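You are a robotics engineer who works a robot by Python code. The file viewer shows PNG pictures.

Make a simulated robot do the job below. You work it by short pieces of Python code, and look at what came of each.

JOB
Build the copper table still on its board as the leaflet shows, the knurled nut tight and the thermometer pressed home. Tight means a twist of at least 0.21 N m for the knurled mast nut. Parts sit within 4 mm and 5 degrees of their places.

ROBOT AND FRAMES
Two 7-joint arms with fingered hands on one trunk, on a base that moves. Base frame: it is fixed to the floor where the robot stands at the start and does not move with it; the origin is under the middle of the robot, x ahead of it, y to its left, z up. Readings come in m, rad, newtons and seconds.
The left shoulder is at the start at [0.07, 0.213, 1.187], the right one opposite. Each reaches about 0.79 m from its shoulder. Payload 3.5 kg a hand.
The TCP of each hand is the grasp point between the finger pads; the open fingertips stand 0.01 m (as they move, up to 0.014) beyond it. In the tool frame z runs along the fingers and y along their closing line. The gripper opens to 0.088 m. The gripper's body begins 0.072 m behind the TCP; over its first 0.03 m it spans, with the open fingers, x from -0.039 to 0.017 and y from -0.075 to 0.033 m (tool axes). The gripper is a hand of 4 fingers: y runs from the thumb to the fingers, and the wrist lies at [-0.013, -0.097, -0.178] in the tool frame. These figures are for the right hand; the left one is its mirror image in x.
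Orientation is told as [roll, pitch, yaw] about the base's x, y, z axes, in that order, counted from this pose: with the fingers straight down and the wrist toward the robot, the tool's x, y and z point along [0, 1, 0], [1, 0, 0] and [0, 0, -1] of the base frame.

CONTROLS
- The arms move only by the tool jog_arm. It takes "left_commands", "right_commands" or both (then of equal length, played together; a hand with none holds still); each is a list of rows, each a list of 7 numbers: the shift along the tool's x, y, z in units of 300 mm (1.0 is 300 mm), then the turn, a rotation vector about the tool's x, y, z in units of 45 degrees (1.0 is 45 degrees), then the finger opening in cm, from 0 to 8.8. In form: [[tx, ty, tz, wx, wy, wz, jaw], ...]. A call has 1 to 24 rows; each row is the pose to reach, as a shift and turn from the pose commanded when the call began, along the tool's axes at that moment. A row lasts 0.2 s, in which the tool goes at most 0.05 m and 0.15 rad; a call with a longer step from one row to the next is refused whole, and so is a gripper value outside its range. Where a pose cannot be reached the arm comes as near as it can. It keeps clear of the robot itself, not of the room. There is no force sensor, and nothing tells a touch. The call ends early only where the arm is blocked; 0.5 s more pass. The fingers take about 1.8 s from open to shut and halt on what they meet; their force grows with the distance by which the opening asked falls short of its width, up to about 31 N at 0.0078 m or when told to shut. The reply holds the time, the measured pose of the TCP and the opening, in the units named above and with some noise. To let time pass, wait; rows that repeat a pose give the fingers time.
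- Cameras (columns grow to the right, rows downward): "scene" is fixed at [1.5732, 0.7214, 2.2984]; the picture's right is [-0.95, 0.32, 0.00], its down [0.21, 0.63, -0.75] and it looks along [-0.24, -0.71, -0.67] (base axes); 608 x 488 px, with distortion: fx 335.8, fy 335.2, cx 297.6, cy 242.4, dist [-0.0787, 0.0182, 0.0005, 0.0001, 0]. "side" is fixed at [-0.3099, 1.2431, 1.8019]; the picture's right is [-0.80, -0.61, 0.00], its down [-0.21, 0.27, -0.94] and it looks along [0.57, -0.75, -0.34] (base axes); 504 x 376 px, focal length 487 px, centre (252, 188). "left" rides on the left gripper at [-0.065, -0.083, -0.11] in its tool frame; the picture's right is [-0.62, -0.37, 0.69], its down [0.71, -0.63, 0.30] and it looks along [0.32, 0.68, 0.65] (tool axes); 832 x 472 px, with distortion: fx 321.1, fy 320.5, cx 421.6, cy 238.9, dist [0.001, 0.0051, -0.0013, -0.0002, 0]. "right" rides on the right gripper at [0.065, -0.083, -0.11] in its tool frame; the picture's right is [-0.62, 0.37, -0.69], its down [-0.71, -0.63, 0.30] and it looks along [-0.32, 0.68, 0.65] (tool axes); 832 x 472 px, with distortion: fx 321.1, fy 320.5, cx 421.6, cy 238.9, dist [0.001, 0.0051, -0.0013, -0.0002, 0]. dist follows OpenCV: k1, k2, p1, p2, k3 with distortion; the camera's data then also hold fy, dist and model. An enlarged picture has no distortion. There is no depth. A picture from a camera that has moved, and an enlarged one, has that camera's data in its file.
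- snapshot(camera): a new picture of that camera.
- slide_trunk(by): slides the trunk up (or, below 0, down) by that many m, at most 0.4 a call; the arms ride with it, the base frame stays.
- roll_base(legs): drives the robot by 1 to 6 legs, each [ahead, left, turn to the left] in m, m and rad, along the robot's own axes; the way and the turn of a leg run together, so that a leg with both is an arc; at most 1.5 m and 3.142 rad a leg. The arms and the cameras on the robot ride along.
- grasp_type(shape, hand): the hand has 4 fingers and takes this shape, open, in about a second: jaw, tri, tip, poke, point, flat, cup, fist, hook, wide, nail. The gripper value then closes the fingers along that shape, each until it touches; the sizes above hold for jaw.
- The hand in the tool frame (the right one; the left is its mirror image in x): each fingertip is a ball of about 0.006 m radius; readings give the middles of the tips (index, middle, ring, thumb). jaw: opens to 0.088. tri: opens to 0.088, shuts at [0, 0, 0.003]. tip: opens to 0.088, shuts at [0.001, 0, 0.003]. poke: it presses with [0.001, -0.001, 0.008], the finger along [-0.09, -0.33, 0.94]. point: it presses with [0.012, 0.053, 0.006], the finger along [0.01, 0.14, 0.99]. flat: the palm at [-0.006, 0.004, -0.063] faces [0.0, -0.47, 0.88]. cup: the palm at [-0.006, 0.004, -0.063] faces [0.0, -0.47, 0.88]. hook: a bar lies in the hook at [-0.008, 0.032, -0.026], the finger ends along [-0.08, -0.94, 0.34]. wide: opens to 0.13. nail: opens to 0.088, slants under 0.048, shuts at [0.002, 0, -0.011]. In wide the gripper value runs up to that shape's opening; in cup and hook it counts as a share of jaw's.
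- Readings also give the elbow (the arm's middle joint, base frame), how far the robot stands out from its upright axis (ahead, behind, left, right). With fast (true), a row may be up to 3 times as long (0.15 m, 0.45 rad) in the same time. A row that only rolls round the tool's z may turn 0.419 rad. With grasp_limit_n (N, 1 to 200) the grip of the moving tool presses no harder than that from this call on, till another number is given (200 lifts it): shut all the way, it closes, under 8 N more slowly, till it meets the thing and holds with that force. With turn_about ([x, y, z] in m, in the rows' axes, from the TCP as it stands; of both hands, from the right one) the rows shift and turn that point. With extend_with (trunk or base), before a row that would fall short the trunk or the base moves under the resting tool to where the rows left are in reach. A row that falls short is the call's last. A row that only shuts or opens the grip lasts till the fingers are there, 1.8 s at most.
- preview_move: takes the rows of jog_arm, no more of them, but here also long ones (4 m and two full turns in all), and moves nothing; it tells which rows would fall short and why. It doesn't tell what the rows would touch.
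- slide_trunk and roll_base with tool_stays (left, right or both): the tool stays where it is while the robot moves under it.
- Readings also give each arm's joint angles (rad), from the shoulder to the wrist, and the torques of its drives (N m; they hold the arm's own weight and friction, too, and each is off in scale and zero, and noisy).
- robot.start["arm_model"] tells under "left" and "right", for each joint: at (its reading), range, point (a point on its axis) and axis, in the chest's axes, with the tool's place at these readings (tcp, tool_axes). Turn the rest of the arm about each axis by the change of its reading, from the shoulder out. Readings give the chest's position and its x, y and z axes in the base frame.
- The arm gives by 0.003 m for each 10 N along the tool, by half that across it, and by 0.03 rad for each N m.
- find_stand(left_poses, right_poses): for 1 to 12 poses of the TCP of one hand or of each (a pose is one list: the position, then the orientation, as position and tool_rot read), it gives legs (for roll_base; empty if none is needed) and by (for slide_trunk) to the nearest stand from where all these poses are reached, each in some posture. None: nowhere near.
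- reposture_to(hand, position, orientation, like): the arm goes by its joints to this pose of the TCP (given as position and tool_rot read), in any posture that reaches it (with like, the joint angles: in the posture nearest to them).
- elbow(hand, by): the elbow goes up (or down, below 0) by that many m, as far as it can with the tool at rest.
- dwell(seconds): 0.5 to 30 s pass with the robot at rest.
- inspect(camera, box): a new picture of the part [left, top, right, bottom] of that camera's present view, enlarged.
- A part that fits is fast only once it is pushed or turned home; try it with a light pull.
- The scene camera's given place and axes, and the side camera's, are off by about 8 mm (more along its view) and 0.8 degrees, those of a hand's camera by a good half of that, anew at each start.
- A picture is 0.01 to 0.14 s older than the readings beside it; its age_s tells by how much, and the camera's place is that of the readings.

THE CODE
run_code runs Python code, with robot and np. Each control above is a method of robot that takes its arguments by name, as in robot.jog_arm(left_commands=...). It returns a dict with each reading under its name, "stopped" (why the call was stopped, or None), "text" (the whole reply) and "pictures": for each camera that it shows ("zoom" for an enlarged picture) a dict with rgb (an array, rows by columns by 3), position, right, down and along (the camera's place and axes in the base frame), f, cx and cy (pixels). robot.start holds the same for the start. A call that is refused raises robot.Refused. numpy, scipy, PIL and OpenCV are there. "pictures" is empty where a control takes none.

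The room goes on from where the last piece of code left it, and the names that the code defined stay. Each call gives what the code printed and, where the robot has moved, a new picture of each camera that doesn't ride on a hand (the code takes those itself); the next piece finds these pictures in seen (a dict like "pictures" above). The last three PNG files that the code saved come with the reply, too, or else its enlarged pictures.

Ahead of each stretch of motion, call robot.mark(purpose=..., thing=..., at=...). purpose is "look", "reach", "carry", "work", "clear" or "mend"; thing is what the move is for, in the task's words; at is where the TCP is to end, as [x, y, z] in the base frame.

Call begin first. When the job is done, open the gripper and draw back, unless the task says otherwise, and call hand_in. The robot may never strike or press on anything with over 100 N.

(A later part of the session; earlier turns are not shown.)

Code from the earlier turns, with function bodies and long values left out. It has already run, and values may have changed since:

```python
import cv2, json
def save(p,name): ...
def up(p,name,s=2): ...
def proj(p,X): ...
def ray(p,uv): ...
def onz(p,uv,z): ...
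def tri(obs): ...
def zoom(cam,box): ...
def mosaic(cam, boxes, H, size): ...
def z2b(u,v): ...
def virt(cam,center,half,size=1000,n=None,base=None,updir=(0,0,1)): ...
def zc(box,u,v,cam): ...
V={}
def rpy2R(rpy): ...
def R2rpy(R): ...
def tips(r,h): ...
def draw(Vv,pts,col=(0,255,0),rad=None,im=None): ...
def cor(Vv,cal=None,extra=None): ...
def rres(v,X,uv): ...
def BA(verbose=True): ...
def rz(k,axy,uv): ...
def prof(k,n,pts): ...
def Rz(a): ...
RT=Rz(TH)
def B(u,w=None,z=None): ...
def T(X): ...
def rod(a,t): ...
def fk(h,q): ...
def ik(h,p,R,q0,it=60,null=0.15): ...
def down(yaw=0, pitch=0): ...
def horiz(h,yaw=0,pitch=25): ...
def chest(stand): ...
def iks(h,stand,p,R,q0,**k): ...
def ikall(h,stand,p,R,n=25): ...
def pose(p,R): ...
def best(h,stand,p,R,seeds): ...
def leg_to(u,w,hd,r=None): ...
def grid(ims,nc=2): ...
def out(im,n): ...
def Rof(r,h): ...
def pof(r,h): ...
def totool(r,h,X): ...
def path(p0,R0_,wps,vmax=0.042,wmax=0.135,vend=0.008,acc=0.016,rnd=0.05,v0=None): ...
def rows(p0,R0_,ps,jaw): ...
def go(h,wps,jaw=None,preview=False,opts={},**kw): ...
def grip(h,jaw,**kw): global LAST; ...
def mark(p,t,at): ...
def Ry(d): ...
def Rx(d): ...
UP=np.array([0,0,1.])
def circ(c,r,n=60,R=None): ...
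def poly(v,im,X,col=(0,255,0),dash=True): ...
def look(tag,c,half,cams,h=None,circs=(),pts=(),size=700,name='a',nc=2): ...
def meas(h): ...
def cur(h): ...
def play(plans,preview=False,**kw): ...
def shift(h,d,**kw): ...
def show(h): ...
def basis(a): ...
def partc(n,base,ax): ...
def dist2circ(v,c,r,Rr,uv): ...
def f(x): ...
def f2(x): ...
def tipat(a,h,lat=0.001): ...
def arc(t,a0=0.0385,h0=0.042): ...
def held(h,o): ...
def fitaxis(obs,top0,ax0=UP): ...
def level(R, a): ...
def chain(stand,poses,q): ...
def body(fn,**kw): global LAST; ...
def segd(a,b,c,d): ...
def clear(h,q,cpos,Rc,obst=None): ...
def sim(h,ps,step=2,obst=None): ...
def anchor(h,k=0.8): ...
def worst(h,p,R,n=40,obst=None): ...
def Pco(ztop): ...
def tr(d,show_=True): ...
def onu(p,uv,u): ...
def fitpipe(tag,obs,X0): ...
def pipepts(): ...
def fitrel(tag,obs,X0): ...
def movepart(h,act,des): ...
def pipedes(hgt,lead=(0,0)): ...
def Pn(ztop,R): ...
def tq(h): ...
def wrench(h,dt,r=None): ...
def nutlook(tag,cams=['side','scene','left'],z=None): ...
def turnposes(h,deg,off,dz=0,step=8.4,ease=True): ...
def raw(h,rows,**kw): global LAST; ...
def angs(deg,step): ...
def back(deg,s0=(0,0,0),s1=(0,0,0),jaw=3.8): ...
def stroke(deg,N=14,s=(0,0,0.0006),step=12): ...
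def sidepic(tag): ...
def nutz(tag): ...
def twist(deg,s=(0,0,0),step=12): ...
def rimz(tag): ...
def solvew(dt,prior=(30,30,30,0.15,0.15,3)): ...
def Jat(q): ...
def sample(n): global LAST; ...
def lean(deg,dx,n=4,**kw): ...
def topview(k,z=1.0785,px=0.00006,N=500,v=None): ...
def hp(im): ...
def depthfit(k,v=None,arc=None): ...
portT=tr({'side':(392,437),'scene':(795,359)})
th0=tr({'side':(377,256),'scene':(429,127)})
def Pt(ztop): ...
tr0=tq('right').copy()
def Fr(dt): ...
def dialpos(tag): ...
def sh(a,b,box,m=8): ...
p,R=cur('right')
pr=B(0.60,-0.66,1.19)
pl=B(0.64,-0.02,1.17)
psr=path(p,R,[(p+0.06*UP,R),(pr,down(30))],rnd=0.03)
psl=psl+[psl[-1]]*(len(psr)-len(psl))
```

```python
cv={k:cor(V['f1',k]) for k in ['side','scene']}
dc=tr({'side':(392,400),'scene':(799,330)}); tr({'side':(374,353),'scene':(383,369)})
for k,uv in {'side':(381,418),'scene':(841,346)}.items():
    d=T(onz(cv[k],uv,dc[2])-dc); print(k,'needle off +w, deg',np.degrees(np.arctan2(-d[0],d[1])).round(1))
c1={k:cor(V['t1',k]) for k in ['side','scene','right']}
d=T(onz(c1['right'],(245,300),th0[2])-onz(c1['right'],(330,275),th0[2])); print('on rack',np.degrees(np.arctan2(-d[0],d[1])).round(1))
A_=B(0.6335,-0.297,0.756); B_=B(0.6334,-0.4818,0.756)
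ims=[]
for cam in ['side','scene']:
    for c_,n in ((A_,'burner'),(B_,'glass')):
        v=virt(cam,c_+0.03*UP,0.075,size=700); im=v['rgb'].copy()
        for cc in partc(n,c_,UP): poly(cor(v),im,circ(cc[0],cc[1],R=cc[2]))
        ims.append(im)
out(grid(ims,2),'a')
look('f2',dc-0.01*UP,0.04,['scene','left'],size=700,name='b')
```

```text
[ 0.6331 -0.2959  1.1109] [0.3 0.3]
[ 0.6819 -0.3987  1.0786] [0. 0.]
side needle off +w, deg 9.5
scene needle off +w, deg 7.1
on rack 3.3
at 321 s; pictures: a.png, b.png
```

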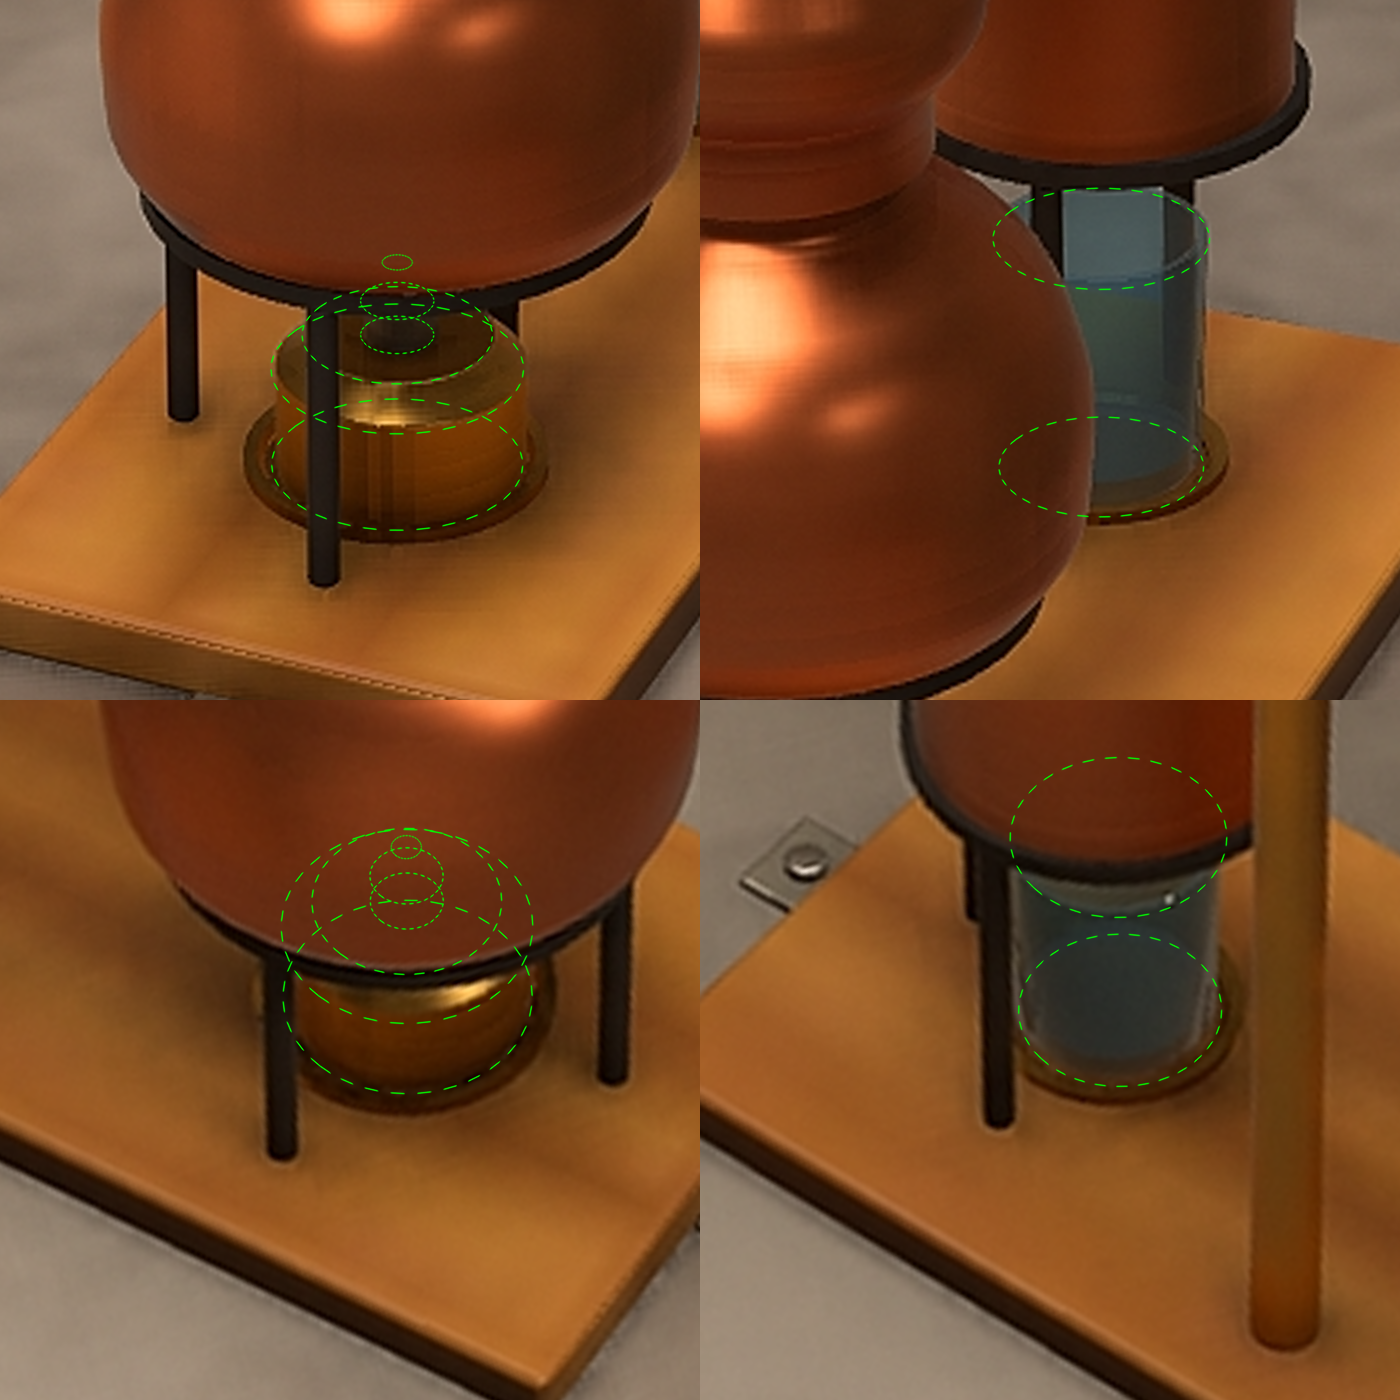

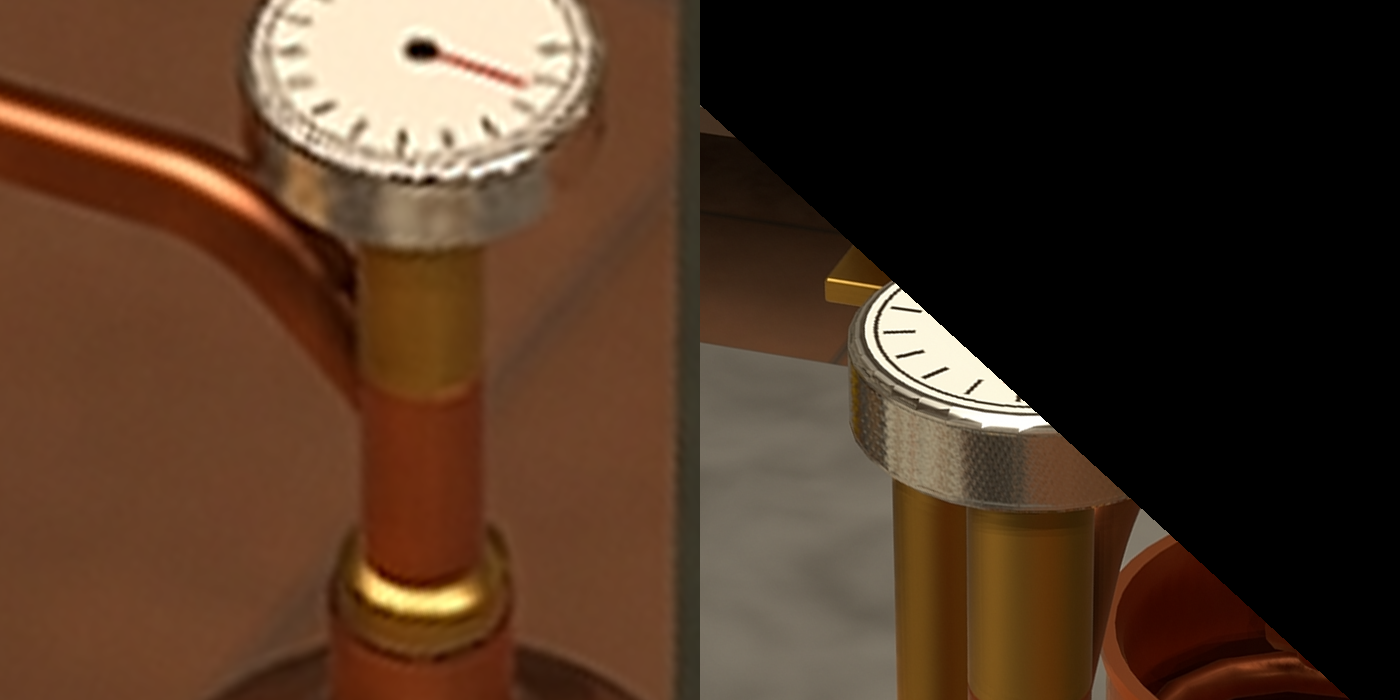

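```python
def needle(v,cen):
    c=cor(v); px=0.00008; N=600; a=(np.arange(N)-N/2)*px; W_,U_=np.meshgrid(-a,-a)
    X=cen+np.c_[U_.ravel(),W_.ravel(),0*U_.ravel()]@RT.T; uv=proj(c,X).astype(np.float32)
    im=cv2.remap(v['rgb'],uv[:,0].reshape(N,N),uv[:,1].reshape(N,N),cv2.INTER_CUBIC); f=im.astype(float)
    red=np.clip((f[...,0]-f[...,1])/(f[...,0]+10)-0.25,0,None); ys,xs=np.mgrid[:N,:N]
    red*=(xs<N/2-15)&(xs>N/2-190)&(abs(ys-N/2)<60)
    w=red.ravel(); Pp=np.c_[xs.ravel(),ys.ravel()]; m=(Pp*w[:,None]).sum(0)/w.sum(); C=((Pp-m).T*w)@(Pp-m)
    e=np.linalg.eigh(C)[1][:,1]; e*=-np.sign(e[0]); print(v['cam'],'needle',np.degrees(np.arctan2(e[1],-e[0])).round(1))
    return im
ims=[needle(V['t1','right'],th0),needle(V['t3','right'],th0),needle(V['t5','right'],portT+0.055*UP),needle(V['t11','right'],dc),needle(V['t11','left'],dc),needle(virt('scene',dc,0.05,size=800),dc)]
out(grid(ims,3),'a')
look('f3',B(0.862,-0.185,0.79),0.075,['left','side','right'],size=900,name='b')
```

```text
right needle 2.9
right needle 3.7
right needle 3.0
right needle 5.3
left needle 5.1
scene needle 5.0
at 321 s; pictures: a.png, b.png
```

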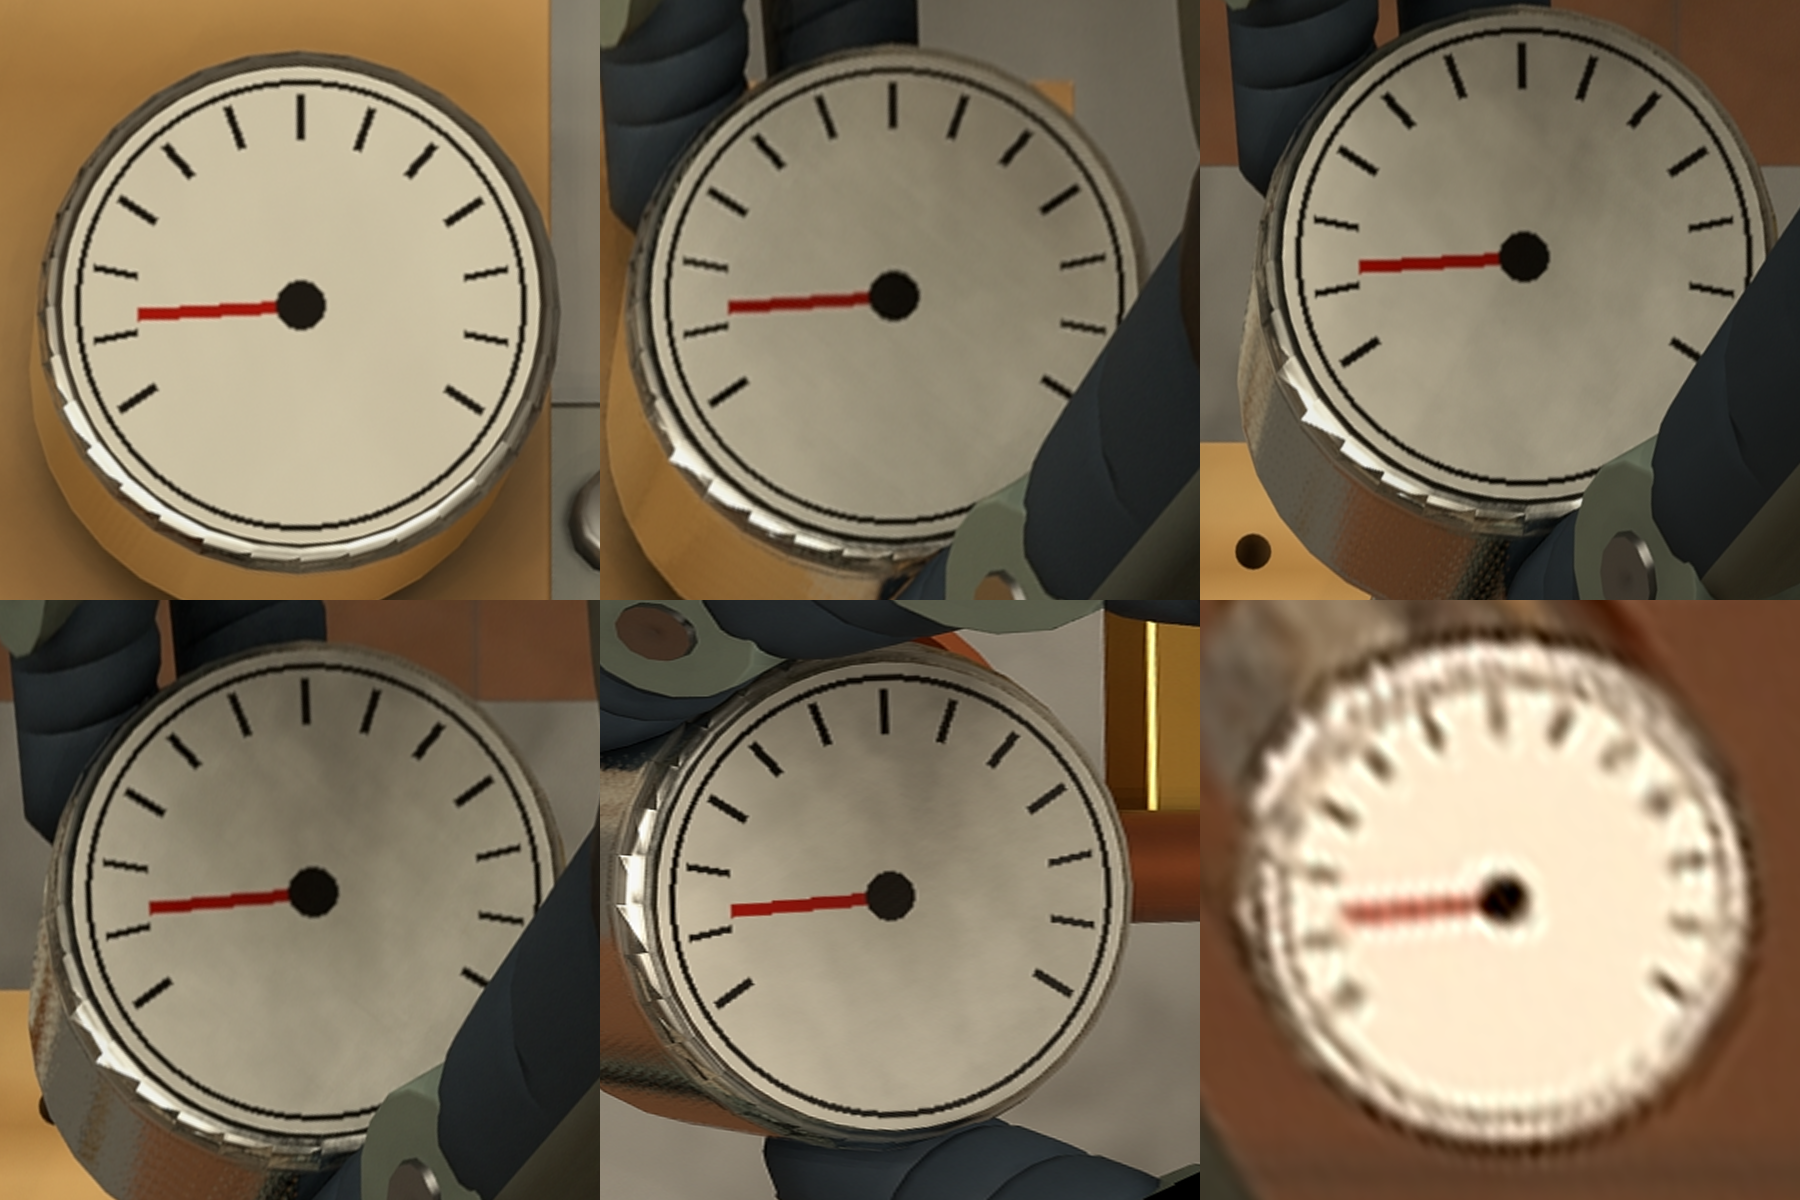

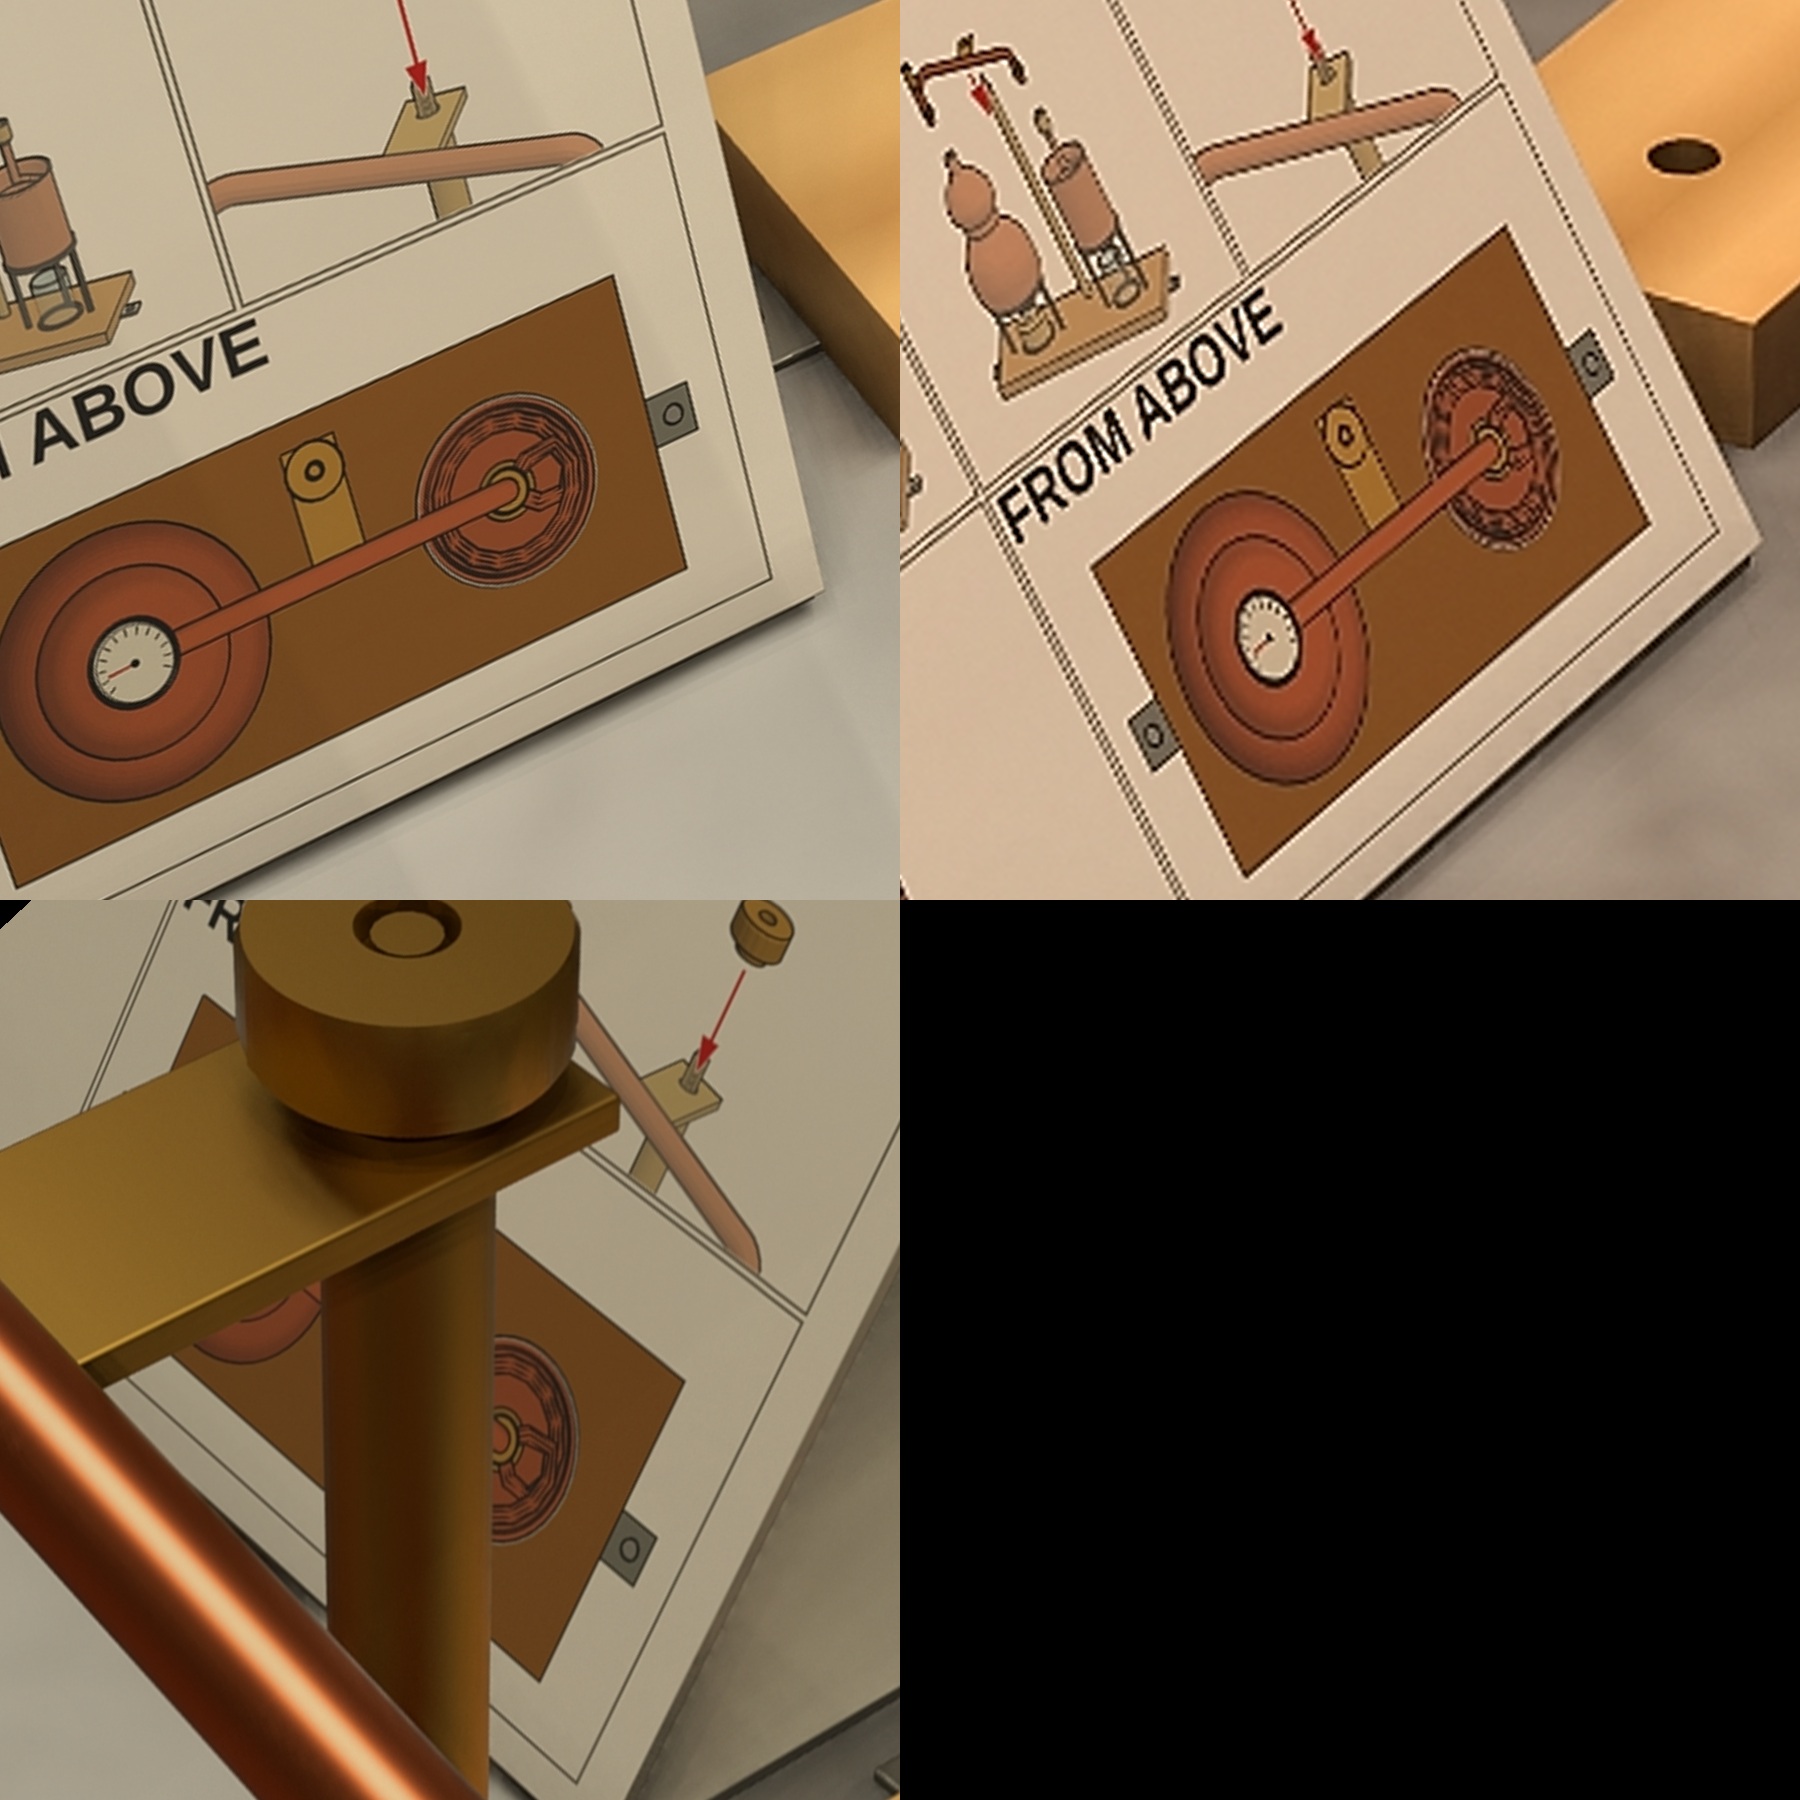

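Request:
hand_in()

```text
Handed in.
```

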